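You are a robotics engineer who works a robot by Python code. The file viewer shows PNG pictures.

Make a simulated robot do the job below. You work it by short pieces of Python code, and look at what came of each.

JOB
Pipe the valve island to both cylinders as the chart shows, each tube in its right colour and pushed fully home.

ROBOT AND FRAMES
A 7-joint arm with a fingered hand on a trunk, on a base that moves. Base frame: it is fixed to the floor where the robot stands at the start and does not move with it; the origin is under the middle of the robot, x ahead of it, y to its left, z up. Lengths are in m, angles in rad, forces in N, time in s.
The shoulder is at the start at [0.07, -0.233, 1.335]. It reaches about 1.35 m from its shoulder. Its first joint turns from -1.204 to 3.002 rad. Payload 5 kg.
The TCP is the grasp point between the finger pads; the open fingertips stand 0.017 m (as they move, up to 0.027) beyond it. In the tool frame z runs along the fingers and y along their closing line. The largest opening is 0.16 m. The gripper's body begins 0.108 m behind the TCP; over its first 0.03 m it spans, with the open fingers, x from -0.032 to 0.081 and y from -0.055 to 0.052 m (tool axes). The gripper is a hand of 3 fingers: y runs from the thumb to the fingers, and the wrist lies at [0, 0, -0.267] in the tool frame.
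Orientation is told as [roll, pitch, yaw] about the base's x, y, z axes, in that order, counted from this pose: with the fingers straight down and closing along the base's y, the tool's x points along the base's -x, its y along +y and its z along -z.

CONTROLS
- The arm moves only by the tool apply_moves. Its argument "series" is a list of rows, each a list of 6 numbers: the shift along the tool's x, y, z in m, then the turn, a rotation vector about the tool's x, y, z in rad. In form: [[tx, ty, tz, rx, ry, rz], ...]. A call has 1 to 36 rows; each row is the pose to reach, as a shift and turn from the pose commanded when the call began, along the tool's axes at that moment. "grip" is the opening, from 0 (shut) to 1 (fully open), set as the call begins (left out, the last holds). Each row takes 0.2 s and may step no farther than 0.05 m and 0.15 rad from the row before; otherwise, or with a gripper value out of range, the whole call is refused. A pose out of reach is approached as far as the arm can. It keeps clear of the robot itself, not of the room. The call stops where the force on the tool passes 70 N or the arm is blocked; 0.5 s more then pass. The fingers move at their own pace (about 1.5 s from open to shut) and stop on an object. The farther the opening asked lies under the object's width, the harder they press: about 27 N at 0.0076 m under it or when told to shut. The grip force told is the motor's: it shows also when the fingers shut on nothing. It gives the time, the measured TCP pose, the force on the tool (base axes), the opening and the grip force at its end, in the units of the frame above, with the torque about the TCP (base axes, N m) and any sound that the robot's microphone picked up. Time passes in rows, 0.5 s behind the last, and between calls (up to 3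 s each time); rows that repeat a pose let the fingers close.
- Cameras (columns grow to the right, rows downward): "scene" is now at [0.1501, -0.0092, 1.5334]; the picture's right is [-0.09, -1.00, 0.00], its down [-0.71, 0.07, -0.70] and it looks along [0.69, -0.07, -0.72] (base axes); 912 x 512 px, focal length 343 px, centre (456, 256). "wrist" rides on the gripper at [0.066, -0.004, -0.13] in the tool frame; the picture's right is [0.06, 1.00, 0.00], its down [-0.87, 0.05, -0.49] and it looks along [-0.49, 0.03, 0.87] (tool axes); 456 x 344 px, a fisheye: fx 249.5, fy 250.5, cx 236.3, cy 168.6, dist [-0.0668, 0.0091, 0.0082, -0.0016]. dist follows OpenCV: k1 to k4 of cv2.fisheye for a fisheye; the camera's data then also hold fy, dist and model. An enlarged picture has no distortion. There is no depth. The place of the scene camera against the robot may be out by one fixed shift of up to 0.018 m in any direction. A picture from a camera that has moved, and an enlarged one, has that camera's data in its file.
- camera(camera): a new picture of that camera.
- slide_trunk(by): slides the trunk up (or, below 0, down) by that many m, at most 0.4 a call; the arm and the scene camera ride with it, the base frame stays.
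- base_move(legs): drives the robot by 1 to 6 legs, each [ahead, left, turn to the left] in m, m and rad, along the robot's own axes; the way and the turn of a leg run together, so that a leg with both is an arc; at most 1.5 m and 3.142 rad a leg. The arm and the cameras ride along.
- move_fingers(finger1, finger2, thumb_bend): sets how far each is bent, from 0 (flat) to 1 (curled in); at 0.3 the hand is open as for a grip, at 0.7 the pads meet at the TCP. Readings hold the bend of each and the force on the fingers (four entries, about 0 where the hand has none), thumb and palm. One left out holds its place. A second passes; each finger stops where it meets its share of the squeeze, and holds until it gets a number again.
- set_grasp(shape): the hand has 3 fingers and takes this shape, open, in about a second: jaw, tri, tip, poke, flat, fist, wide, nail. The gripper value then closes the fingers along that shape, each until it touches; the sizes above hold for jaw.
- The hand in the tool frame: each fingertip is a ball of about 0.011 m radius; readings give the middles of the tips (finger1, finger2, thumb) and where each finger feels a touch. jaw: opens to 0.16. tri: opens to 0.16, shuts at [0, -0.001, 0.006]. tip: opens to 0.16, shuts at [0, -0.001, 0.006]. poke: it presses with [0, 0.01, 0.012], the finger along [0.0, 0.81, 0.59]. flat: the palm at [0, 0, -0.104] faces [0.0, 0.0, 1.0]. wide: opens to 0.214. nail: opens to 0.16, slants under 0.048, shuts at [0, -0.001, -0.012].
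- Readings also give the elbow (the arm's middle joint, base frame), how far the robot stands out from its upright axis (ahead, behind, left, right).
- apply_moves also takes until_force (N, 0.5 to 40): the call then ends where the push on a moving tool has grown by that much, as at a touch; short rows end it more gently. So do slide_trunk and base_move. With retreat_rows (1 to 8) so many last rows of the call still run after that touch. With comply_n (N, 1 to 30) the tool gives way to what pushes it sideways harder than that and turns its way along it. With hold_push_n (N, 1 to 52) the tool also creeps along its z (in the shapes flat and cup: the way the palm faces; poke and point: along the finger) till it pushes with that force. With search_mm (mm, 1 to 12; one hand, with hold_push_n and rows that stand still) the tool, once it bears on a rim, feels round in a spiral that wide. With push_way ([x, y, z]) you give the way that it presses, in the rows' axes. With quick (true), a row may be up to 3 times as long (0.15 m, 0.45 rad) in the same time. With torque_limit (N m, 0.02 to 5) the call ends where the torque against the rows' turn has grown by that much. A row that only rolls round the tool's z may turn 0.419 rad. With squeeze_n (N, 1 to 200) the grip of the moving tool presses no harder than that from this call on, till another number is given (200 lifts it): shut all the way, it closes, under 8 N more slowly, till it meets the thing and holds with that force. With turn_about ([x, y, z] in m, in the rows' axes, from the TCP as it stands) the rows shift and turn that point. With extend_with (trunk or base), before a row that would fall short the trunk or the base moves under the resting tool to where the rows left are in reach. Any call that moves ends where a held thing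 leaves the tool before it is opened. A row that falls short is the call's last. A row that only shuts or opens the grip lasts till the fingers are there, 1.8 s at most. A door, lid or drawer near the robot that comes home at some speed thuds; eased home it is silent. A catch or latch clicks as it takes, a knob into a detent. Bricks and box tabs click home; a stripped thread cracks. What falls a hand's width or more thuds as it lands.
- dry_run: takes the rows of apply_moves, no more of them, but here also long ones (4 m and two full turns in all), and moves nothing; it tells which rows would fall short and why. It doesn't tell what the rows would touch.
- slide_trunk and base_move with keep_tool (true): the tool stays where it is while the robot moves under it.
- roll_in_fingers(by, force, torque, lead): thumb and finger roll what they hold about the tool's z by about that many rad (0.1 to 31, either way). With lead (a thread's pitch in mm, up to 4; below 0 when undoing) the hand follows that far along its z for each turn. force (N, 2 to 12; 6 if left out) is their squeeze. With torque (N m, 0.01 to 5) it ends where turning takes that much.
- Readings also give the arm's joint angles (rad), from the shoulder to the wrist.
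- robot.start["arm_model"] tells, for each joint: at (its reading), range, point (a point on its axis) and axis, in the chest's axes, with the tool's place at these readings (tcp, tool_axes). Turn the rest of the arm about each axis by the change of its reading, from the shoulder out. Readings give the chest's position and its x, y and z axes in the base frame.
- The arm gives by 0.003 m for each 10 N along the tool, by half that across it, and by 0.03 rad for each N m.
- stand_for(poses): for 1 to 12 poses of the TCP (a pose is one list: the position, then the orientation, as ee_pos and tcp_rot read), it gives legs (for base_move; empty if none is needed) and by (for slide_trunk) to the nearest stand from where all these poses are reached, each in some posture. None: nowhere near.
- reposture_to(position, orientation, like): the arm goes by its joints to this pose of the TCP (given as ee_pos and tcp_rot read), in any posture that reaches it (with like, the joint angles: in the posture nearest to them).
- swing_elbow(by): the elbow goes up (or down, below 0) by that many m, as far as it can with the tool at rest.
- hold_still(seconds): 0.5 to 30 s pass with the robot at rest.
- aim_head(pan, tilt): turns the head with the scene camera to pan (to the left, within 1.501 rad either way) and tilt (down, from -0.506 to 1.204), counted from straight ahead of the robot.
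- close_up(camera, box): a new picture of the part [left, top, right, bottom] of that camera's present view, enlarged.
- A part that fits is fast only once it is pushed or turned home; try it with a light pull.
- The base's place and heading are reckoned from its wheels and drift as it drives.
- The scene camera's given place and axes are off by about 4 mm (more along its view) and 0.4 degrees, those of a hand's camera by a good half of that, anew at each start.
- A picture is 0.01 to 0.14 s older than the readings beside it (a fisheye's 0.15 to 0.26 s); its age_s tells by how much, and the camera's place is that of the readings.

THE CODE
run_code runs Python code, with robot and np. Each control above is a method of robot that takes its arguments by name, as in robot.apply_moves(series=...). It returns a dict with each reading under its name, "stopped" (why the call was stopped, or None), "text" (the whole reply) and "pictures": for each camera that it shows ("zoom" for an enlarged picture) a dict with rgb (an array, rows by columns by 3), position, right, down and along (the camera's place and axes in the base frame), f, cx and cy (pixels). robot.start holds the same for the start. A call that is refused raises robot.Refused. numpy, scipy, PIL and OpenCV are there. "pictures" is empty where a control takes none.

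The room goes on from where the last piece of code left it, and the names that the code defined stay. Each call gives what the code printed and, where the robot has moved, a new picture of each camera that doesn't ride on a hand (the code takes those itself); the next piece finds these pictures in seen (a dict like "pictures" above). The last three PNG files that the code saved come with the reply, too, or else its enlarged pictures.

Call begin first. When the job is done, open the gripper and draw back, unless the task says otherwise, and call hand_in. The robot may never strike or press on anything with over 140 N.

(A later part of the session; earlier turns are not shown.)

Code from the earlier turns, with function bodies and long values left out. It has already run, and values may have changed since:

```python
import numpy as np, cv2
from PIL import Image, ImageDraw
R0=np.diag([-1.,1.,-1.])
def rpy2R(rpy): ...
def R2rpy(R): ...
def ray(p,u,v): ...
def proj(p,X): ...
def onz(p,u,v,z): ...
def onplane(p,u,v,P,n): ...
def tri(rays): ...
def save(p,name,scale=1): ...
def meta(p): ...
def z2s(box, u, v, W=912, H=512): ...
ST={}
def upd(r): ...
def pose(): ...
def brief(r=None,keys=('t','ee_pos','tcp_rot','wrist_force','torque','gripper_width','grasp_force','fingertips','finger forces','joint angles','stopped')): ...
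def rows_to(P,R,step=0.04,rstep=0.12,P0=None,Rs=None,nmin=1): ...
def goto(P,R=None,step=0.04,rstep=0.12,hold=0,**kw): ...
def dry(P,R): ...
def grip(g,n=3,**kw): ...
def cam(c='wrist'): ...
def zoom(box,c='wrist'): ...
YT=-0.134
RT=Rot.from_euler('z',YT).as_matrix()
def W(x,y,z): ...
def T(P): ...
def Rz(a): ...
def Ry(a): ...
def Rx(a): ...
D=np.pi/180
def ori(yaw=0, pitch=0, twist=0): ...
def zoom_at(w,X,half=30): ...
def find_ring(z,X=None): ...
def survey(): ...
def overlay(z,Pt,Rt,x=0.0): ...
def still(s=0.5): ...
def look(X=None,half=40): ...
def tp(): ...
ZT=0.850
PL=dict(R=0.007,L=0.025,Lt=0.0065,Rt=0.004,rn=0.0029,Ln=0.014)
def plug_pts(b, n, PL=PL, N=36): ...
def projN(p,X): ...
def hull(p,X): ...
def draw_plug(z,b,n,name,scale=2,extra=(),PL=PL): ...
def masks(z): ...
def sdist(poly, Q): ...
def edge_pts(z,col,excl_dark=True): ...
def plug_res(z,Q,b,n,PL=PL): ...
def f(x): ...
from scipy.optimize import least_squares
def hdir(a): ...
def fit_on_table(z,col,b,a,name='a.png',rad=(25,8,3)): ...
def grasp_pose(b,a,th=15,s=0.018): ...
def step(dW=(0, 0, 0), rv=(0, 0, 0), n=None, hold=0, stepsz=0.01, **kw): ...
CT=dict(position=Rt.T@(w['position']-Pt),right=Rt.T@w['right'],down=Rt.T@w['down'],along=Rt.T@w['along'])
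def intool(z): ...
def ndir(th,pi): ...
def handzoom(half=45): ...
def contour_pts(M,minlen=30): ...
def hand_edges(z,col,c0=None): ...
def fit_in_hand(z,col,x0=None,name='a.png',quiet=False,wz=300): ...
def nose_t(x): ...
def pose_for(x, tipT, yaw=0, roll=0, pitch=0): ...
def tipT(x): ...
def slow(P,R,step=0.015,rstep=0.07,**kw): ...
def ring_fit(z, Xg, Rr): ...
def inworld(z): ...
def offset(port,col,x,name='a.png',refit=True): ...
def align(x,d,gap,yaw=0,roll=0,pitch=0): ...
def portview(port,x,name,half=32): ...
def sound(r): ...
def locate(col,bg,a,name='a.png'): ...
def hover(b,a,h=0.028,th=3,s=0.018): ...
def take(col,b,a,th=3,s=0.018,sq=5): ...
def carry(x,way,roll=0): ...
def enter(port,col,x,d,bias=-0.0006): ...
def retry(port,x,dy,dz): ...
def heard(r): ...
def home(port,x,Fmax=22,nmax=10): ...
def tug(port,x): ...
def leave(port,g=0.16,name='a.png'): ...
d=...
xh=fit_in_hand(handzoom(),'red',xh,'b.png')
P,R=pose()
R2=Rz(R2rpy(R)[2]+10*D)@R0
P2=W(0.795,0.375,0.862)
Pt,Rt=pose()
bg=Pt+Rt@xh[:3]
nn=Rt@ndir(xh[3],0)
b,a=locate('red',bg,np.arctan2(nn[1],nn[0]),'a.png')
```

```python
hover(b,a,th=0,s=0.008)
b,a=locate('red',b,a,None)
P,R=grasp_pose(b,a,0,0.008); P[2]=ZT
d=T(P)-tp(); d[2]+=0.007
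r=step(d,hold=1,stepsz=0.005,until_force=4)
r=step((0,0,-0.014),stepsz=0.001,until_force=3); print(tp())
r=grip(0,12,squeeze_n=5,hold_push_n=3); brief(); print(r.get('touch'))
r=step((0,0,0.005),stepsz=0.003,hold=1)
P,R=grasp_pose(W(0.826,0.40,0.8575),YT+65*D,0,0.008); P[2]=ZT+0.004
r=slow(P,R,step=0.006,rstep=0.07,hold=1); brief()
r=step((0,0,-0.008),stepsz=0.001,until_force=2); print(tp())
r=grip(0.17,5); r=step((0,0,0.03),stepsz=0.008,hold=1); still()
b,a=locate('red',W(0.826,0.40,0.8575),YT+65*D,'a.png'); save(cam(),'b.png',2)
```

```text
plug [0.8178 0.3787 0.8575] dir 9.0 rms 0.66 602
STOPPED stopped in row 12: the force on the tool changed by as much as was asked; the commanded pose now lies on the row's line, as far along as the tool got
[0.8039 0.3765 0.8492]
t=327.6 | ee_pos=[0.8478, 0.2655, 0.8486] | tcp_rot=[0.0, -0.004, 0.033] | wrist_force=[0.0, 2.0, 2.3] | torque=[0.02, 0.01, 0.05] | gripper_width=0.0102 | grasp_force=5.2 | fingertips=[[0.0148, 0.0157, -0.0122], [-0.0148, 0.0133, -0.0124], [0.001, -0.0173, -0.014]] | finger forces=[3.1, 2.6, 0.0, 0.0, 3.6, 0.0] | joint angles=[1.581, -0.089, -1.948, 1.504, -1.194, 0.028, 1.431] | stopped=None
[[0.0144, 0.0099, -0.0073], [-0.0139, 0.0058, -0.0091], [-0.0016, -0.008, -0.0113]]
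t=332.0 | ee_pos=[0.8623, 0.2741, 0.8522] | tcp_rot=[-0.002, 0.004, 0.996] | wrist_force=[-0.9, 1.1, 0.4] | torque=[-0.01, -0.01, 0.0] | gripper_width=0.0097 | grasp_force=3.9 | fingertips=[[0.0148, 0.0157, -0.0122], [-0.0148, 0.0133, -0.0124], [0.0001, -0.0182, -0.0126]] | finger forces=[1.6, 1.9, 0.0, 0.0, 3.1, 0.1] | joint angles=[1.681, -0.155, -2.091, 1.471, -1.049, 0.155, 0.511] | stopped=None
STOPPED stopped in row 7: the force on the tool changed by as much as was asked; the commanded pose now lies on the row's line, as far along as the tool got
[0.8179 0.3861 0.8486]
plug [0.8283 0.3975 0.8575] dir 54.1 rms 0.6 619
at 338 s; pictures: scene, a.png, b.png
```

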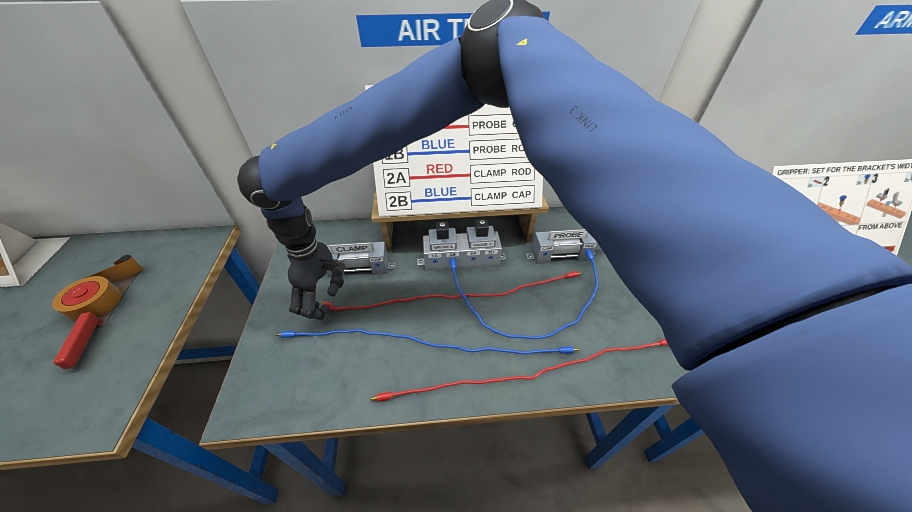

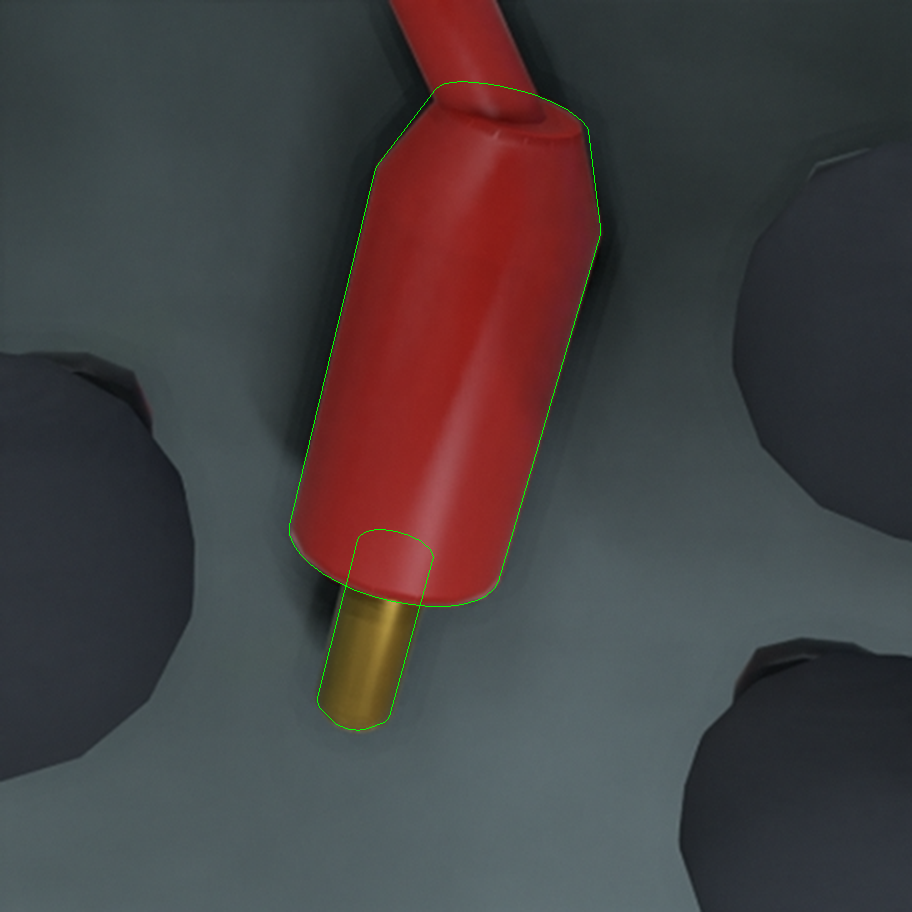

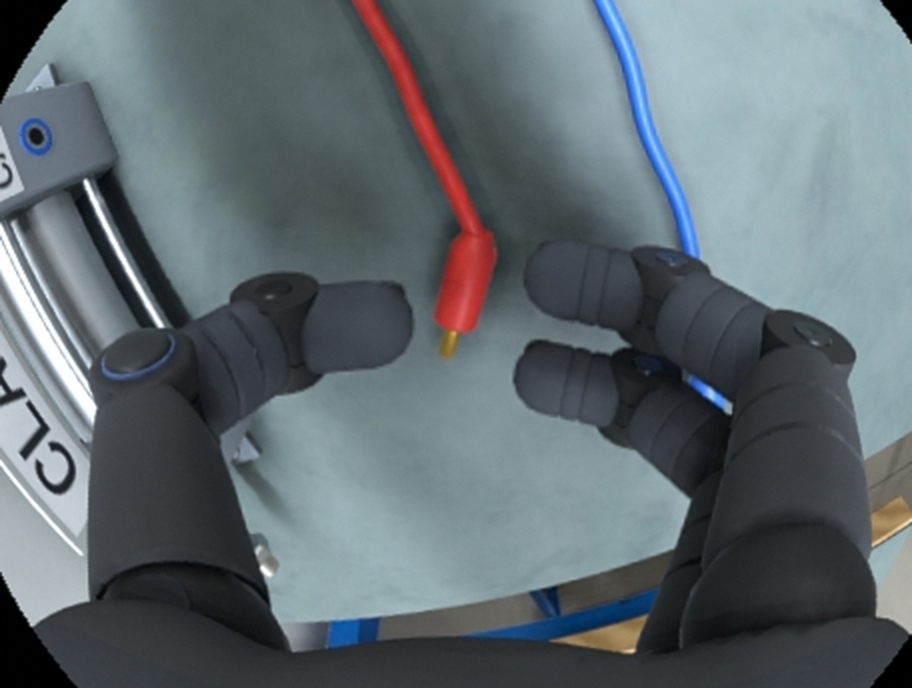

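```python
hover(b,a,th=0,s=0.0168); xh=take('red',b,a,th=0,s=0.0168)
```

```text
plug [0.8296 0.3969 0.8575] dir 54.3 rms 0.59 603
corr [-0.0004  0.0006 -0.0289]
STOPPED stopped in row 13: the force on the tool changed by as much as was asked; the commanded pose now lies on the row's line, as far along as the tool got
down at [0.8149 0.3783 0.8489] [None, [-0.0159, 0.0182, -0.0018], None]
t=346.6 | ee_pos=[0.8578, 0.2663, 0.8486] | tcp_rot=[0.0, 0.002, 0.811] | wrist_force=[0.4, 0.4, 2.9] | torque=[0.02, 0.01, -0.02] | gripper_width=0.0045 | grasp_force=4.4 | fingertips=[[0.0154, 0.0096, -0.0123], [-0.0149, 0.0138, -0.0116], [-0.0007, -0.0159, -0.0139]] | finger forces=[0.1, 5.5, 0.0, 0.1, 5.2, 0.1] | joint angles=[1.655, -0.127, -2.059, 1.491, -1.08, 0.117, 0.682] | stopped=None
[None, [-0.0125, 0.0071, -0.0082], [-0.0026, -0.0081, -0.0098]]
in hand b(mm) [-23.3 -10.1  -9.5] twist 19.5 nose down -1.5 inl 92 / 114 53 / 59
t=349.1 | ee_pos=[0.8565, 0.2643, 0.8871] | tcp_rot=[0.0, 0.004, 0.811] | wrist_force=[0.7, 1.3, -0.2] | torque=[0.03, -0.03, 0.02] | gripper_width=0.0042 | grasp_force=5.4 | fingertips=[[0.0154, 0.0096, -0.0123], [-0.0151, 0.0131, -0.0106], [-0.0007, -0.0159, -0.0139]] | finger forces=[0.0, 3.5, 0.0, 0.0, 3.7, 0.0] | joint angles=[1.696, -0.112, -2.021, 1.524, -1.115, 0.143, 0.696] | stopped=None
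[None, [-0.0121, 0.0048, -0.0102], [-0.0026, -0.0069, -0.0103]]
in hand b(mm) [-24.  -10.1  -7.9] twist 20.1 nose down -1.3 inl 80 / 109 50 / 59
at 349 s; pictures: scene, a.png, b.png
```

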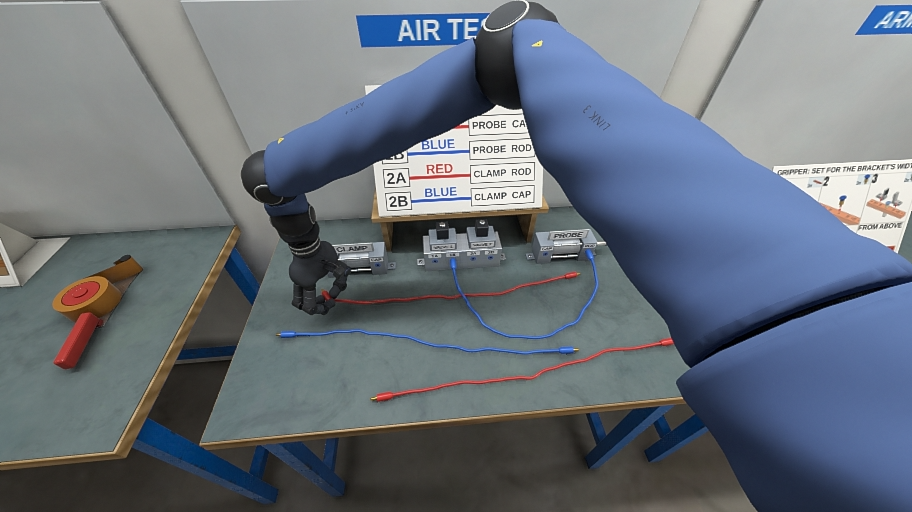

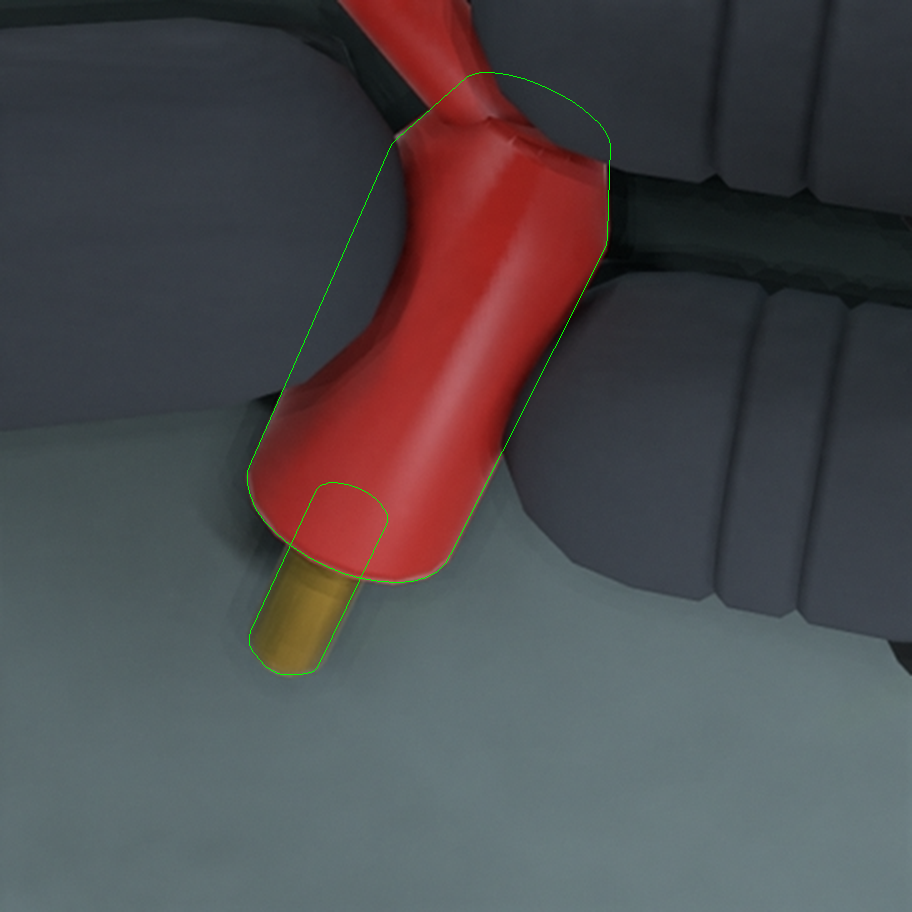

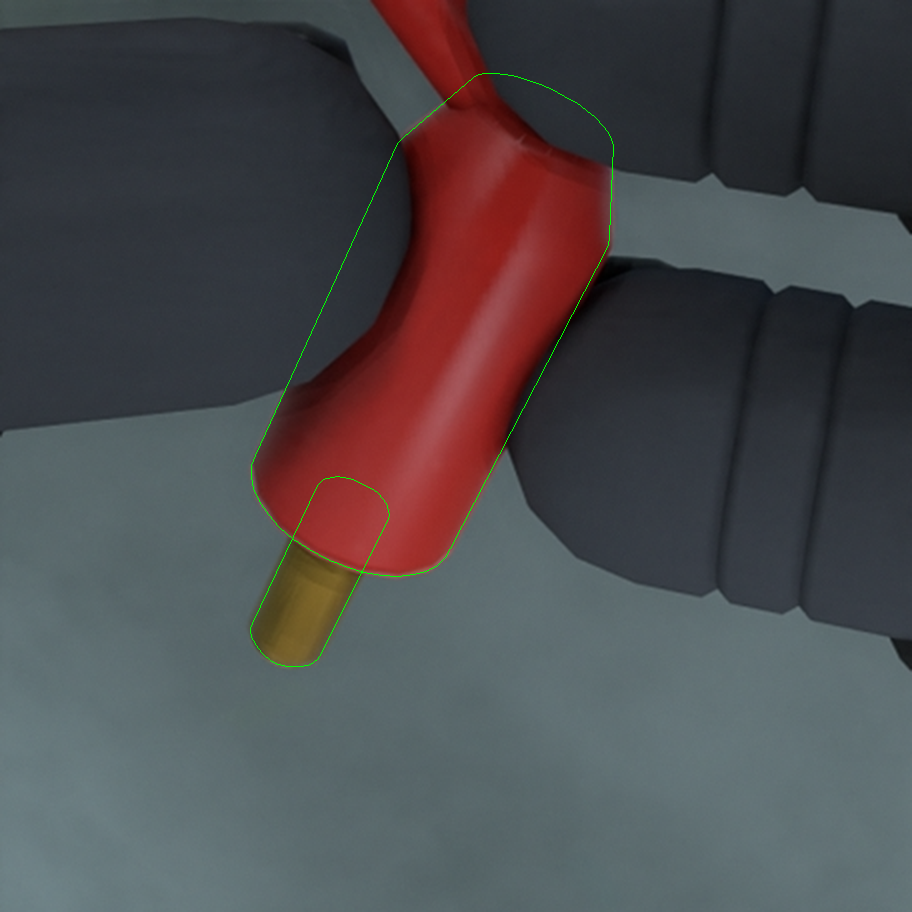

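```python
r=grip(0,4,squeeze_n=8); brief(); print(r.get('touch'))
xh=fit_in_hand(handzoom(),'red',xh,None)
ok=carry(xh,[((0.84,0.42,0.895),20),((0.875,0.387,0.892),0)])
if ok:
    xh,d=offset('cROD','red',xh,None)
    align(xh,d+[0,0,0.003],0.018); xh,d=offset('cROD','red',xh,'a.png')
    draw_plug(intool(handzoom()),xh[:3],ndir(xh[3],xh[4]),'b.png',PL=PL)
```

```text
t=350.0 | ee_pos=[0.8565, 0.2643, 0.8871] | tcp_rot=[0.0, 0.004, 0.811] | wrist_force=[0.0, -0.1, 0.0] | torque=[-0.01, -0.04, -0.01] | gripper_width=0.0021 | grasp_force=8.0 | fingertips=[[0.0148, 0.007, -0.0132], [-0.0151, 0.0131, -0.0106], [0.0004, -0.0145, -0.0132]] | finger forces=[0.1, 6.1, 0.0, 0.0, 7.0, 0.0] | joint angles=[1.696, -0.112, -2.021, 1.524, -1.115, 0.143, 0.696] | stopped=None
[None, [-0.0119, 0.0052, -0.01], [-0.0032, -0.007, -0.0098]]
in hand b(mm) [-24.5 -10.1  -6.7] twist 21.1 nose down -1.0 inl 79 / 103 39 / 58
t=353.7 | ee_pos=[0.8796, 0.2729, 0.8844] | tcp_rot=[0.003, 0.017, 0.235] | wrist_force=[-1.0, 0.9, -1.1] | torque=[-0.01, -0.01, 0.01] | gripper_width=0.0019 | grasp_force=7.8 | fingertips=[[0.0156, 0.0058, -0.0131], [-0.0151, 0.0131, -0.0106], [0.0006, -0.015, -0.0145]] | finger forces=[0.3, 6.5, 0.1, 0.0, 6.4, 0.0] | joint angles=[1.641, -0.113, -1.95, 1.426, -1.201, 0.134, 1.18] | stopped=None
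[None, [-0.0118, 0.0047, -0.0098], [-0.0031, -0.007, -0.0104]]
in hand b(mm) [-24.6 -10.4  -6.4] twist 22.5 nose down -1.0 inl 76 / 102 38 / 58
ring [0.9204 0.3858 0.8908] sd 0.061 nose->ring mm [44.4 -1.   0.4] axis yaw,up -1.4 0.1
in hand b(mm) [-24.6 -10.4  -6.4] twist 22.7 nose down -0.9 inl 85 / 101 39 / 58
ring [0.9204 0.3861 0.891 ] sd 0.073 nose->ring mm [18.2  0.4 -4.2] axis yaw,up -0.2 0.3
at 356 s; pictures: scene, a.png, b.png
```

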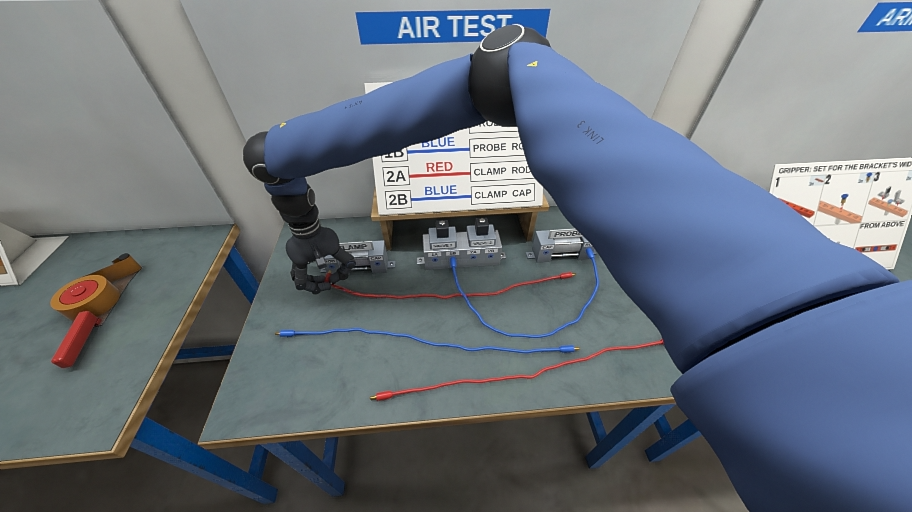

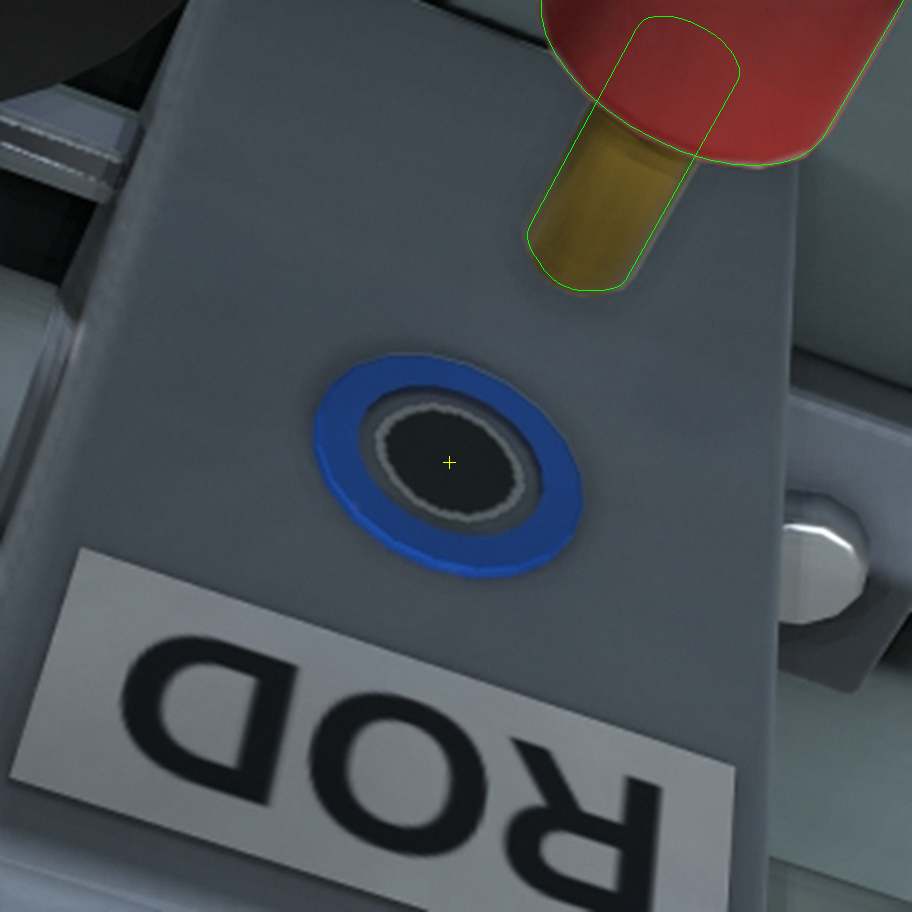

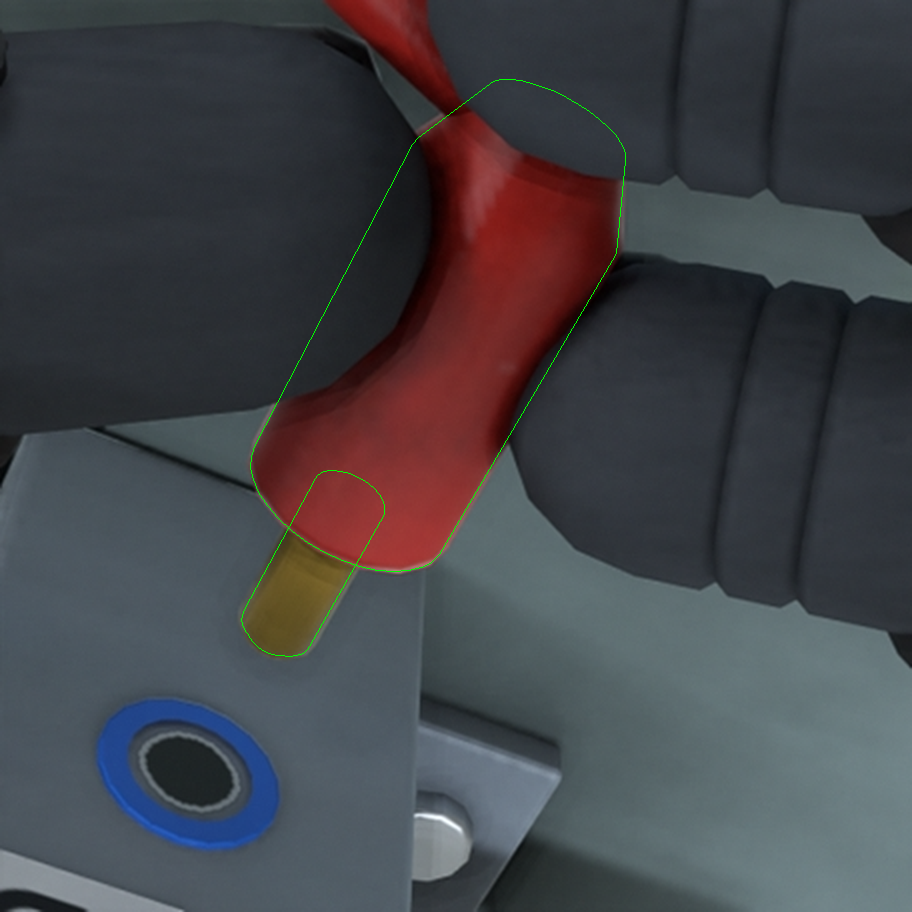

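```python
src14=r'''
def ring_track(z,Xg,Rr=0.00765):
    # ring centre on the plane through Xg, from the visible part of its outline
    im=z['rgb'].astype(int); r,g,b=im[...,0],im[...,1],im[...,2]
    m=((b-r>38)&(b-g>24)&(b>1.5*r)).astype(np.uint8); m=cv2.morphologyEx(m,cv2.MORPH_OPEN,np.ones((3,3),np.uint8))
    Q=np.vstack([c[:,0] for c in cv2.findContours(m,cv2.RETR_EXTERNAL,cv2.CHAIN_APPROX_NONE)[0] if len(c)>30])[::2]
    Y=np.array([T(onplane(z,u,v,Xg,RT[:,0]))[1:] for u,v in Q]); c=T(Xg)[1:]
    best=None
    for dy in np.arange(-3,3.1,0.25)*1e-3:
        for dz in np.arange(-4,4.1,0.25)*1e-3:
            e=abs(np.linalg.norm(Y-(c+[dy,dz]),axis=1)-Rr); sc=(e<0.0003).sum()
            if best is None or sc>best[0]: best=(sc,c+[dy,dz])
    c=best[1]
    for _ in range(2):
        k=abs(np.linalg.norm(Y-c,axis=1)-Rr)<0.0005
        s=least_squares(lambda p:np.r_[(np.linalg.norm(Y[k]-p[:2],axis=1)-p[2])*1000,(p[2]-Rr)*3000],np.r_[c,Rr],x_scale=0.001); c=s.x[:2]
    return W(T(Xg)[0],*c),int(k.sum())
def nosezoom(x,half=28):
    w=cam(); u,v=proj(intool(w),nose_t(x)); return inworld(zoom([u-half,v-half,u+half,v+half]))
def sight(x,Xr):
    z=nosezoom(x); P,R=pose(); N=P+R@nose_t(x)
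    X,k=ring_track(z,Xr)
    u=T(N-z['position']); u/=u[0]
    gap=T(X-N)[0]; e=T(X-N)-gap*u
    return z,X,u,gap,e,k
def tile(z,x,txt):
    P,R=pose(); draw_plug(z,P+R@x[:3],R@ndir(x[3],x[4]),'/tmp/t.png',scale=1,PL=PL)
    im=Image.fromarray(z['rgb']).convert('RGB'); im=im.point(lambda v:min(255,int(v*1.5))); d=ImageDraw.Draw(im); d.text((4,4),txt,fill=(255,255,0))
    u,v=proj(z,P+R@nose_t(x)); d.line([(u-4,v),(u+4,v)],fill=(0,255,0)); d.line([(u,v-4),(u,v+4)],fill=(0,255,0))
    return np.array(im)
def montage(ts,name):
    ts=ts[-6:]
    while len(ts)%3: ts.append(np.zeros_like(ts[0]))
    save(np.vstack([np.hstack(ts[i:i+3]) for i in range(0,len(ts),3)]),name)
def creep(x,d,g0=0.004,gmin=-0.005,ds=0.001,Fs=0.9):
    P,R=pose(); Xr=P+R@nose_t(x)+RT@d
    u=T(R@(nose_t(x)-CT['position'])); u/=u[0]
    r=step(d-(g0+0.002)*u,stepsz=0.003,hold=2,until_force=2.5); r=still(1.0); F0=T(r['mean force'])
    ts=[]; acc=0
    for i in range(14):
        z,X,u,gap,e,k=sight(x,Xr); Xr=X; F=T(r['mean force'])-F0
        txt=f'{i} gap {gap*1000:.1f} e {np.round(e[1:]*1000,1)} F {np.round(F,1)} k {k}'; print(txt); ts.append(tile(z,x,txt))
        if F[0]<-Fs or F[2]>Fs or gap<gmin: break
        adv=ds if (np.linalg.norm(e)<0.0009) else ds*0.3
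        if gap>g0: adv=max(adv,min(0.002,gap-g0))
        r=step(adv*u+0.8*e,n=2); r=still(0.8)
    montage(ts,'a.png'); return Xr
'''
open('h14.py','w').write(src14); exec(src14)
Xr=creep(xh,d)
```

```text
0 gap 6.3 e [-0.2 -0. ] F [0. 0. 0.] k 153
1 gap 3.6 e [-0.5  0.3] F [ 0.4 -0.5 -0.4] k 157
2 gap 3.3 e [0.3 0.1] F [0.1 0.  0.1] k 158
3 gap 2.1 e [ 0.1 -0.2] F [ 0.5 -0.3  0.1] k 160
4 gap 0.4 e [ 0.2 -0.5] F [ 0.3 -0.1 -0. ] k 161
5 gap -1.3 e [-0.1 -0.5] F [ 0.4 -0.6 -0.1] k 165
6 gap -0.6 e [-0.1 -0.3] F [ 0.1 -0.2 -0.3] k 168
7 gap -2.2 e [0.  0.2] F [ 0.4 -0.1  0.2] k 168
8 gap -3.5 e [-0.2  0.7] F [-1.  -0.4  0.5] k 170
at 370 s; pictures: scene, t.png, a.png
```

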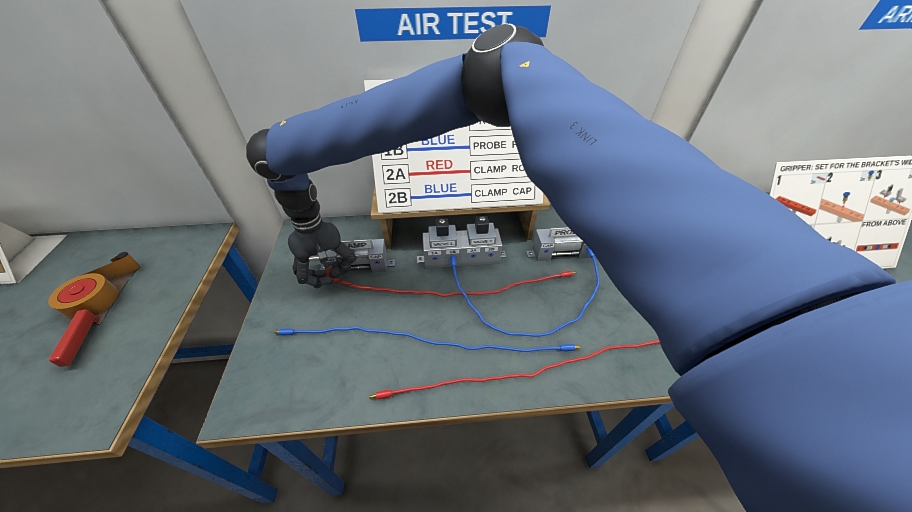

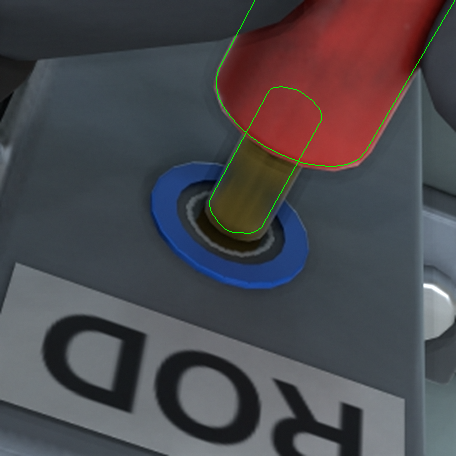

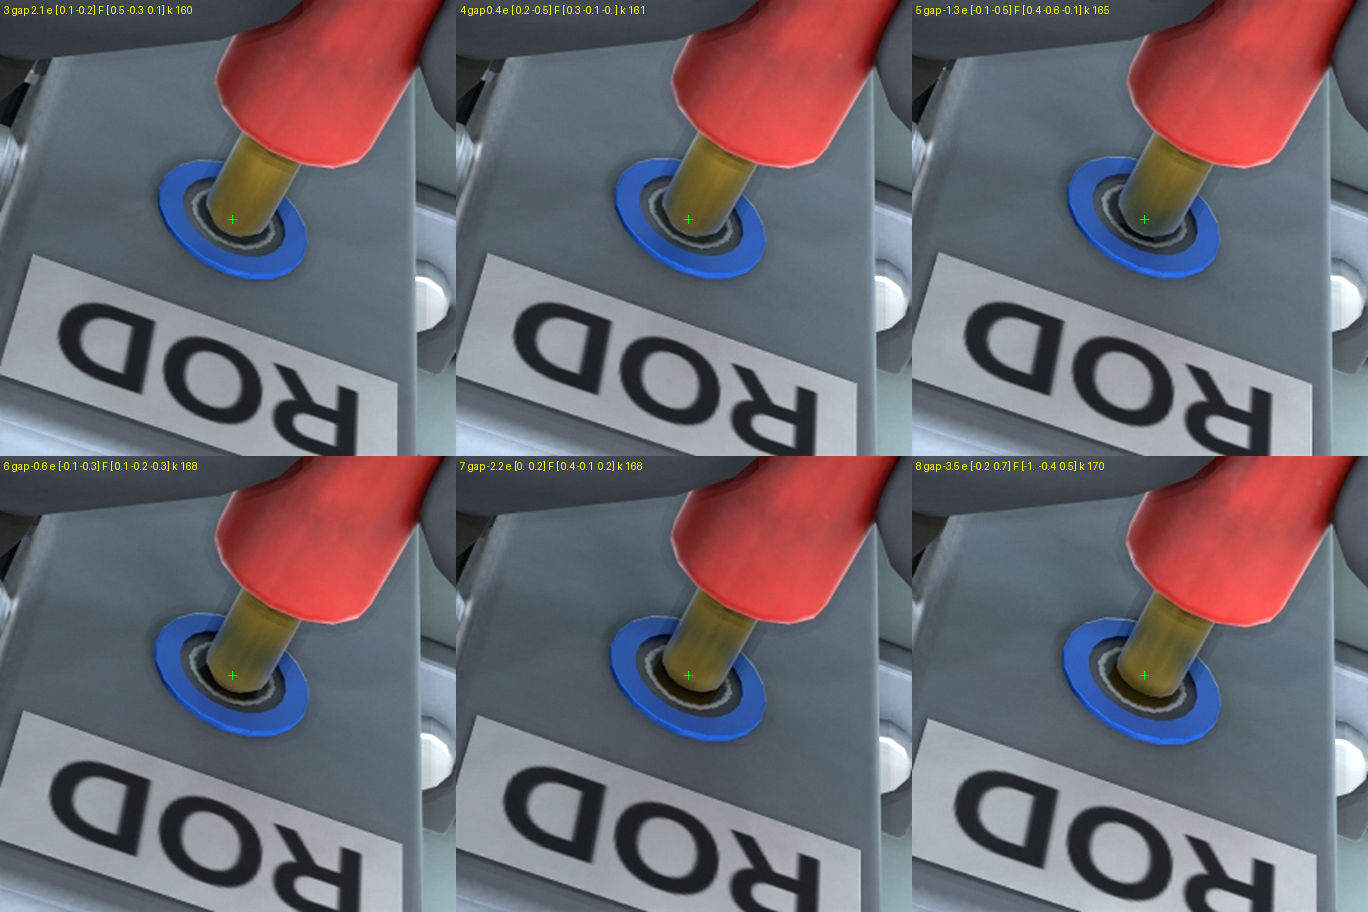

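```python
src14=src14.replace("draw_plug(z,P+R@x[:3],R@ndir(x[3],x[4]),'/tmp/t.png',scale=1,PL=PL)","pass"); exec(src14); open('h14.py','w').write(src14)
def nudge(x,dy,dz,n=4,Fmax=2.5):
    r=step((0,dy,dz),n=1,hold=1); t0=tipT(x)[0][0]; ts=[]
    for i in range(n):
        r=step((0.001,0,0),n=1); r=still(0.6); F=T(r['mean force'])
        txt=f'{i} adv {(tipT(x)[0][0]-t0)*1000:.1f} F {np.round(F,1)}'; print(txt); ts.append(tile(nosezoom(x),x,txt))
        if -F[0]>Fmax: break
    montage(ts,'a.png')
nudge(xh,-0.0001,0.0007)
```

```text
0 adv 1.3 F [-0.4  0.4 -0. ]
1 adv 0.7 F [-1.9  0.5  0.8]
2 adv 2.4 F [-2.5 -0.4  0.2]
at 374 s; pictures: scene, a.png
```

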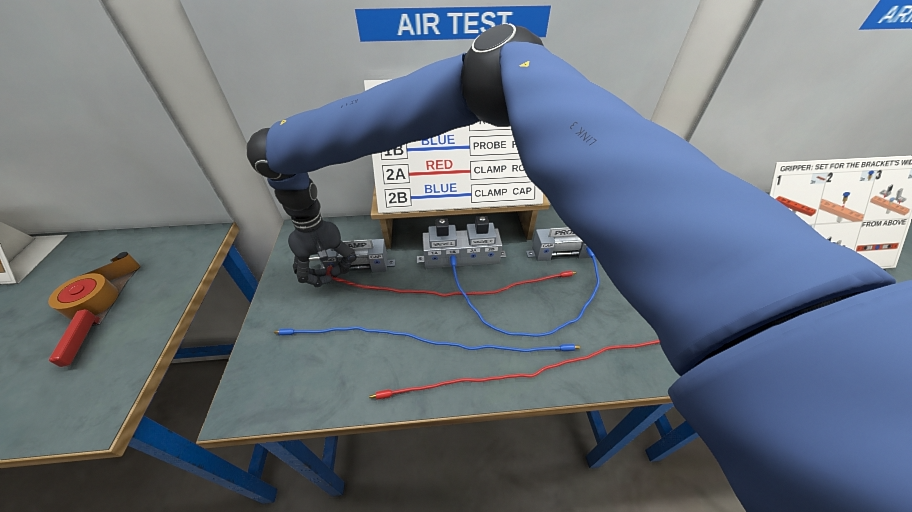

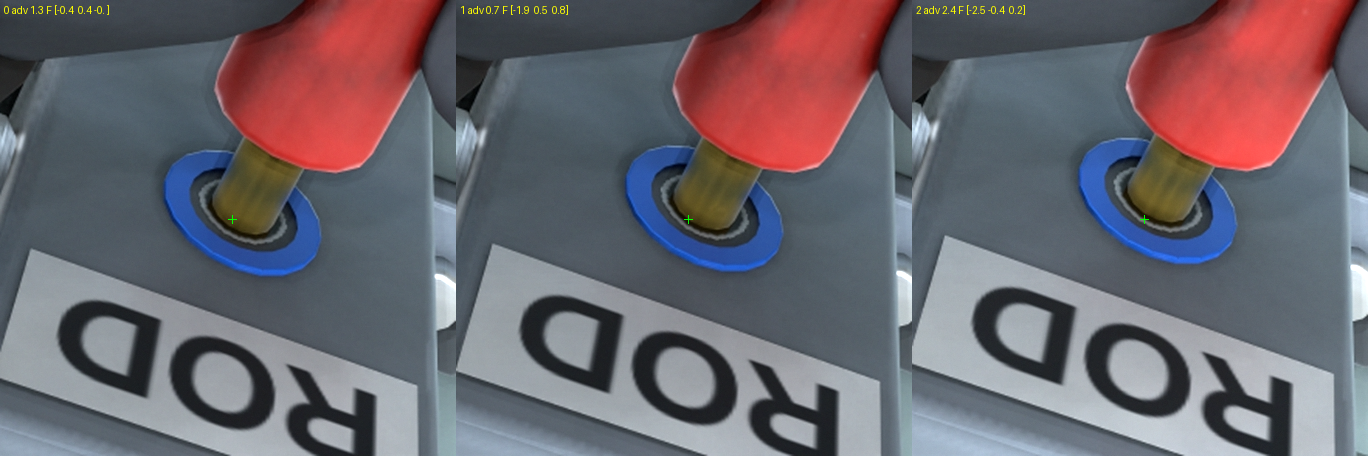

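```python
def home(port,x,Fmax=22,nmax=10,sq=(12,18)):
    r=grip(0,3,squeeze_n=sq[0]); t0=tipT(x)[0][0]; snap=False; ts=[]
    for i in range(nmax):
        r=step((0.003 if i<3 else 0.002,0,0),n=3,hold=2,squeeze_n=sq[0] if i<1 else sq[1]); h=heard(r); F=T(r['mean force'])
        txt=f"{i} {(tipT(x)[0][0]-t0)*1000:.1f} F {np.round(F,1)} {r['finger forces']} {h}"; print(txt); ts.append(tile(nosezoom(x,40),x,txt))
        if any('snap' in s for s in h): snap=True
        if snap or -F[0]>Fmax or r['stopped']: break
    montage(ts,'a.png'); print(r.get('touch')); return snap
snap=home('cROD',xh,nmax=7)
if snap: tug('cROD',xh)
```

```text
0 3.3 F [-3.  -0.2  0.5] [1.1, 9.2, 0.0, 0.1, 10.2, 0.0] []
1 3.4 F [-6.  -0.6  0.8] [1.8, 11.7, 0.1, 0.0, 13.5, 0.1] []
2 6.1 F [-10.8  -0.7   1.6] [2.7, 11.6, 0.1, 0.0, 14.0, 0.0] []
3 6.2 F [-14.1  -1.3   2. ] [3.5, 11.3, 0.0, 0.0, 14.4, 0.1] []
4 8.0 F [-15.5  -1.3   2. ] [3.2, 11.9, 0.0, 0.0, 18.5, 0.1] []
5 8.4 F [-19.4  -3.3   2.5] [3.5, 11.5, 0.0, 0.0, 22.3, 0.0] []
6 8.9 F [-25.6  -3.3   3.1] [3.5, 12.0, 0.0, 0.1, 30.3, 0.1] ['heard: snap']
[[0.0072, 0.0039, -0.0112], [-0.0114, 0.0057, -0.0092], [-0.0042, -0.0061, -0.0093]]
pull [4.6753 1.3971 2.46  ] [0.9357 0.3858 0.8886] []
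at 389 s; pictures: scene, a.png, b.png
```

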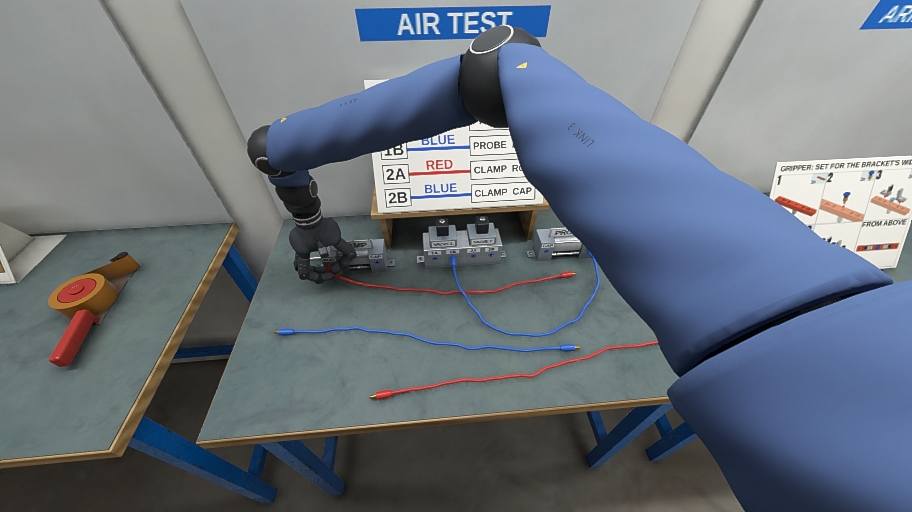

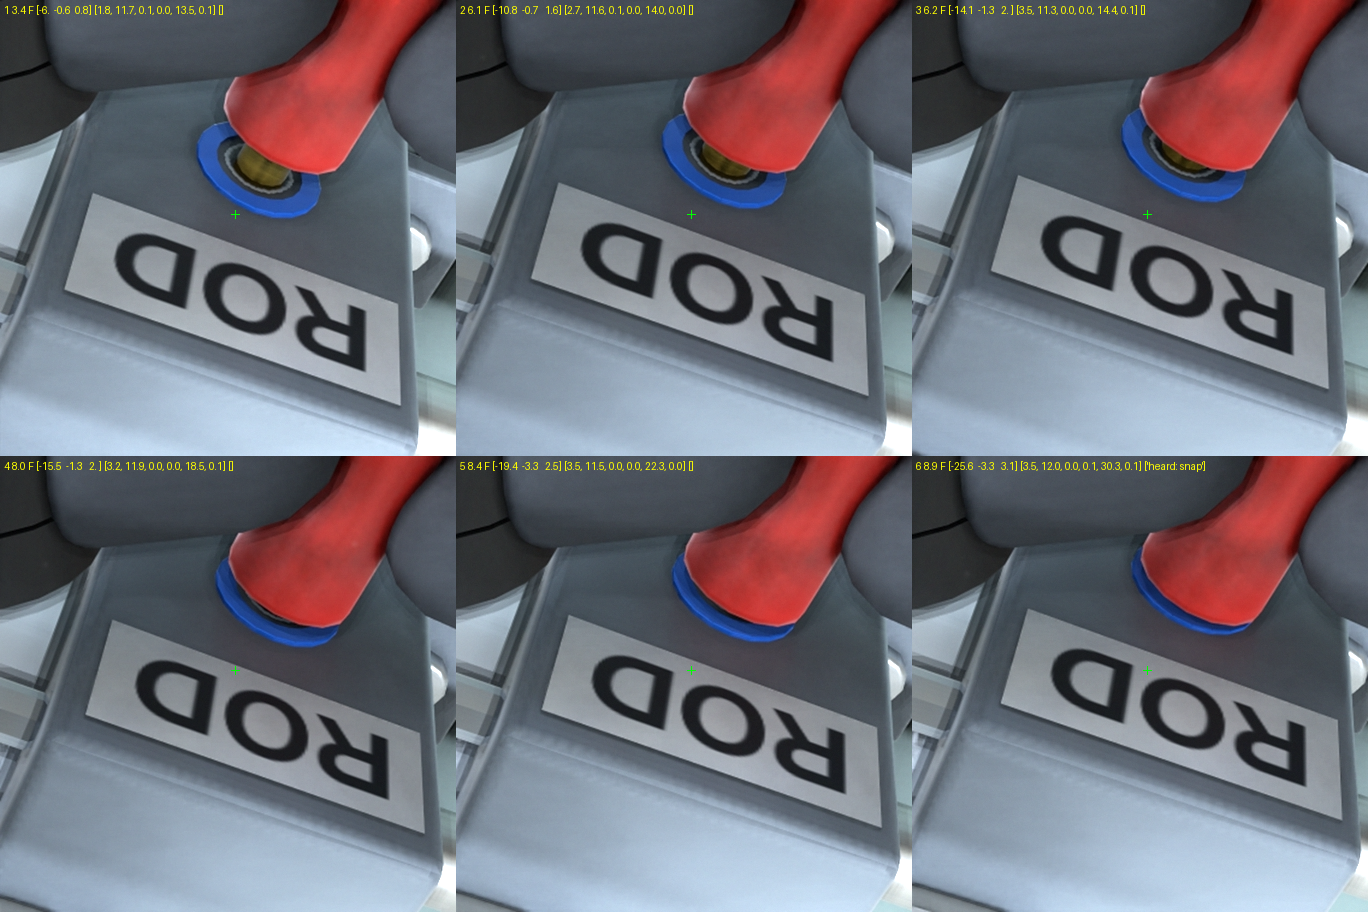

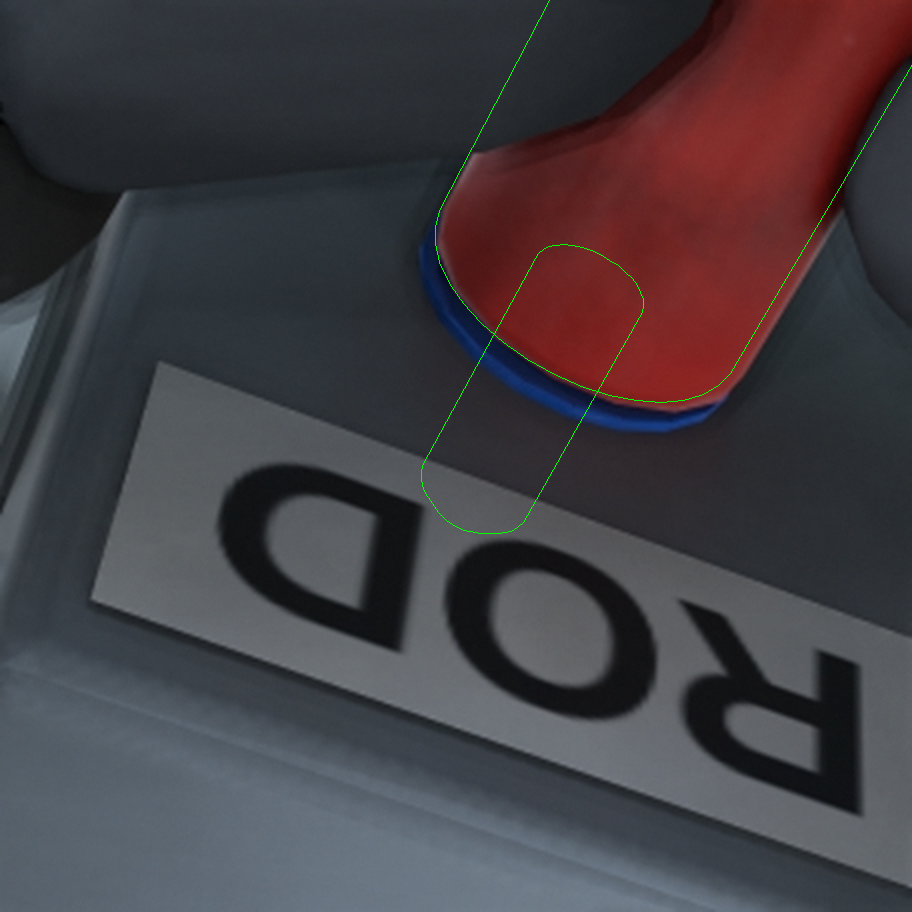

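```python
def regrip(xcur,xdes=None,roll=0,sq=16):
    xdes=np.array([-0.0265,-0.002,-0.008,3*D,8*D]) if xdes is None else xdes
    t,n=tipT(xcur)
    r=grip(0.15,5); r=step((-0.004,0,0),n=2,hold=1)
    P,R=pose_for(xdes,t,0,roll); r=slow(P,R,step=0.003,rstep=0.05,hold=1,until_force=5); r=still(0.6); print('F',T(r['mean force']),r['finger forces'])
    z=nosezoom(xdes,50); save(z,'c.png',2)
    r=grip(0,8,squeeze_n=sq); brief(); print(r.get('touch'),T(r['mean force']))
    return xdes
def seat(x,Fmax=19,n=8):
    ts=[];t0=tipT(x)[0][0]
    for i in range(n):
        r=step((0.0012,0,0),n=2,hold=2); F=T(r['mean force'])
        txt=f"{i} {(tipT(x)[0][0]-t0)*1000:.1f} F {np.round(F,1)} {r['finger forces']} {heard(r)}"; print(txt); ts.append(tile(nosezoom(x,40),x,txt))
        if -F[0]>Fmax or r['stopped']: break
    montage(ts,'a.png'); print(r.get('touch'))
xc=xh.copy(); xc[:3]=[-0.0225,-0.0098,-0.009]
xh=regrip(xc); seat(xh)
```

```text
F [ 0.1189  0.016  -0.42  ] [0.0, 0.1, 0.1, 0.0, 0.1, 0.0]
t=398.1 | ee_pos=[0.9376, 0.2642, 0.8803] | tcp_rot=[-0.003, -0.14, -0.075] | wrist_force=[0.0, 1.9, 0.3] | torque=[-0.08, 0.01, 0.12] | gripper_width=0.0024 | grasp_force=15.7 | fingertips=[[0.0158, 0.0057, -0.0124], [-0.0148, 0.0171, -0.0114], [0.0004, -0.0124, -0.0136]] | finger forces=[0.1, 7.6, 0.1, 0.1, 5.1, 0.0] | joint angles=[1.63, -0.106, -1.948, 1.391, -1.19, -0.021, 1.454] | stopped=None
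[None, [-0.0133, 0.0101, -0.009], [-0.0009, -0.0037, -0.0103]] [-0.1785  0.5006  0.05  ]
0 0.2 F [-2.1  1.8  0.3] [0.1, 7.3, 0.0, 0.0, 5.3, 0.0] []
1 0.5 F [-5.4  1.4  0.7] [0.0, 7.0, 0.1, 0.0, 5.3, 0.1] []
2 1.0 F [-7.3  1.3  1. ] [0.0, 6.8, 0.0, 0.0, 5.0, 0.0] []
3 0.9 F [-9.4  1.3  1.2] [0.3, 6.5, 0.0, 0.0, 4.9, 0.0] []
4 1.4 F [-9.7  2.4  1.2] [0.5, 7.3, 0.1, 0.0, 4.7, 0.0] []
5 3.6 F [-12.9   0.8   1.4] [1.9, 7.0, 0.0, 0.1, 5.2, 0.0] []
6 4.1 F [-15.4   0.5   1.6] [3.7, 6.9, 0.0, 0.0, 5.7, 0.0] []
7 4.4 F [-16.8  -0.2   2.1] [4.7, 6.7, 0.0, 0.1, 5.9, 0.1] []
[[0.0065, 0.0048, -0.0112], [-0.0142, 0.0106, -0.0093], [-0.0011, -0.0034, -0.0106]]
at 406 s; pictures: scene, c.png, a.png
```

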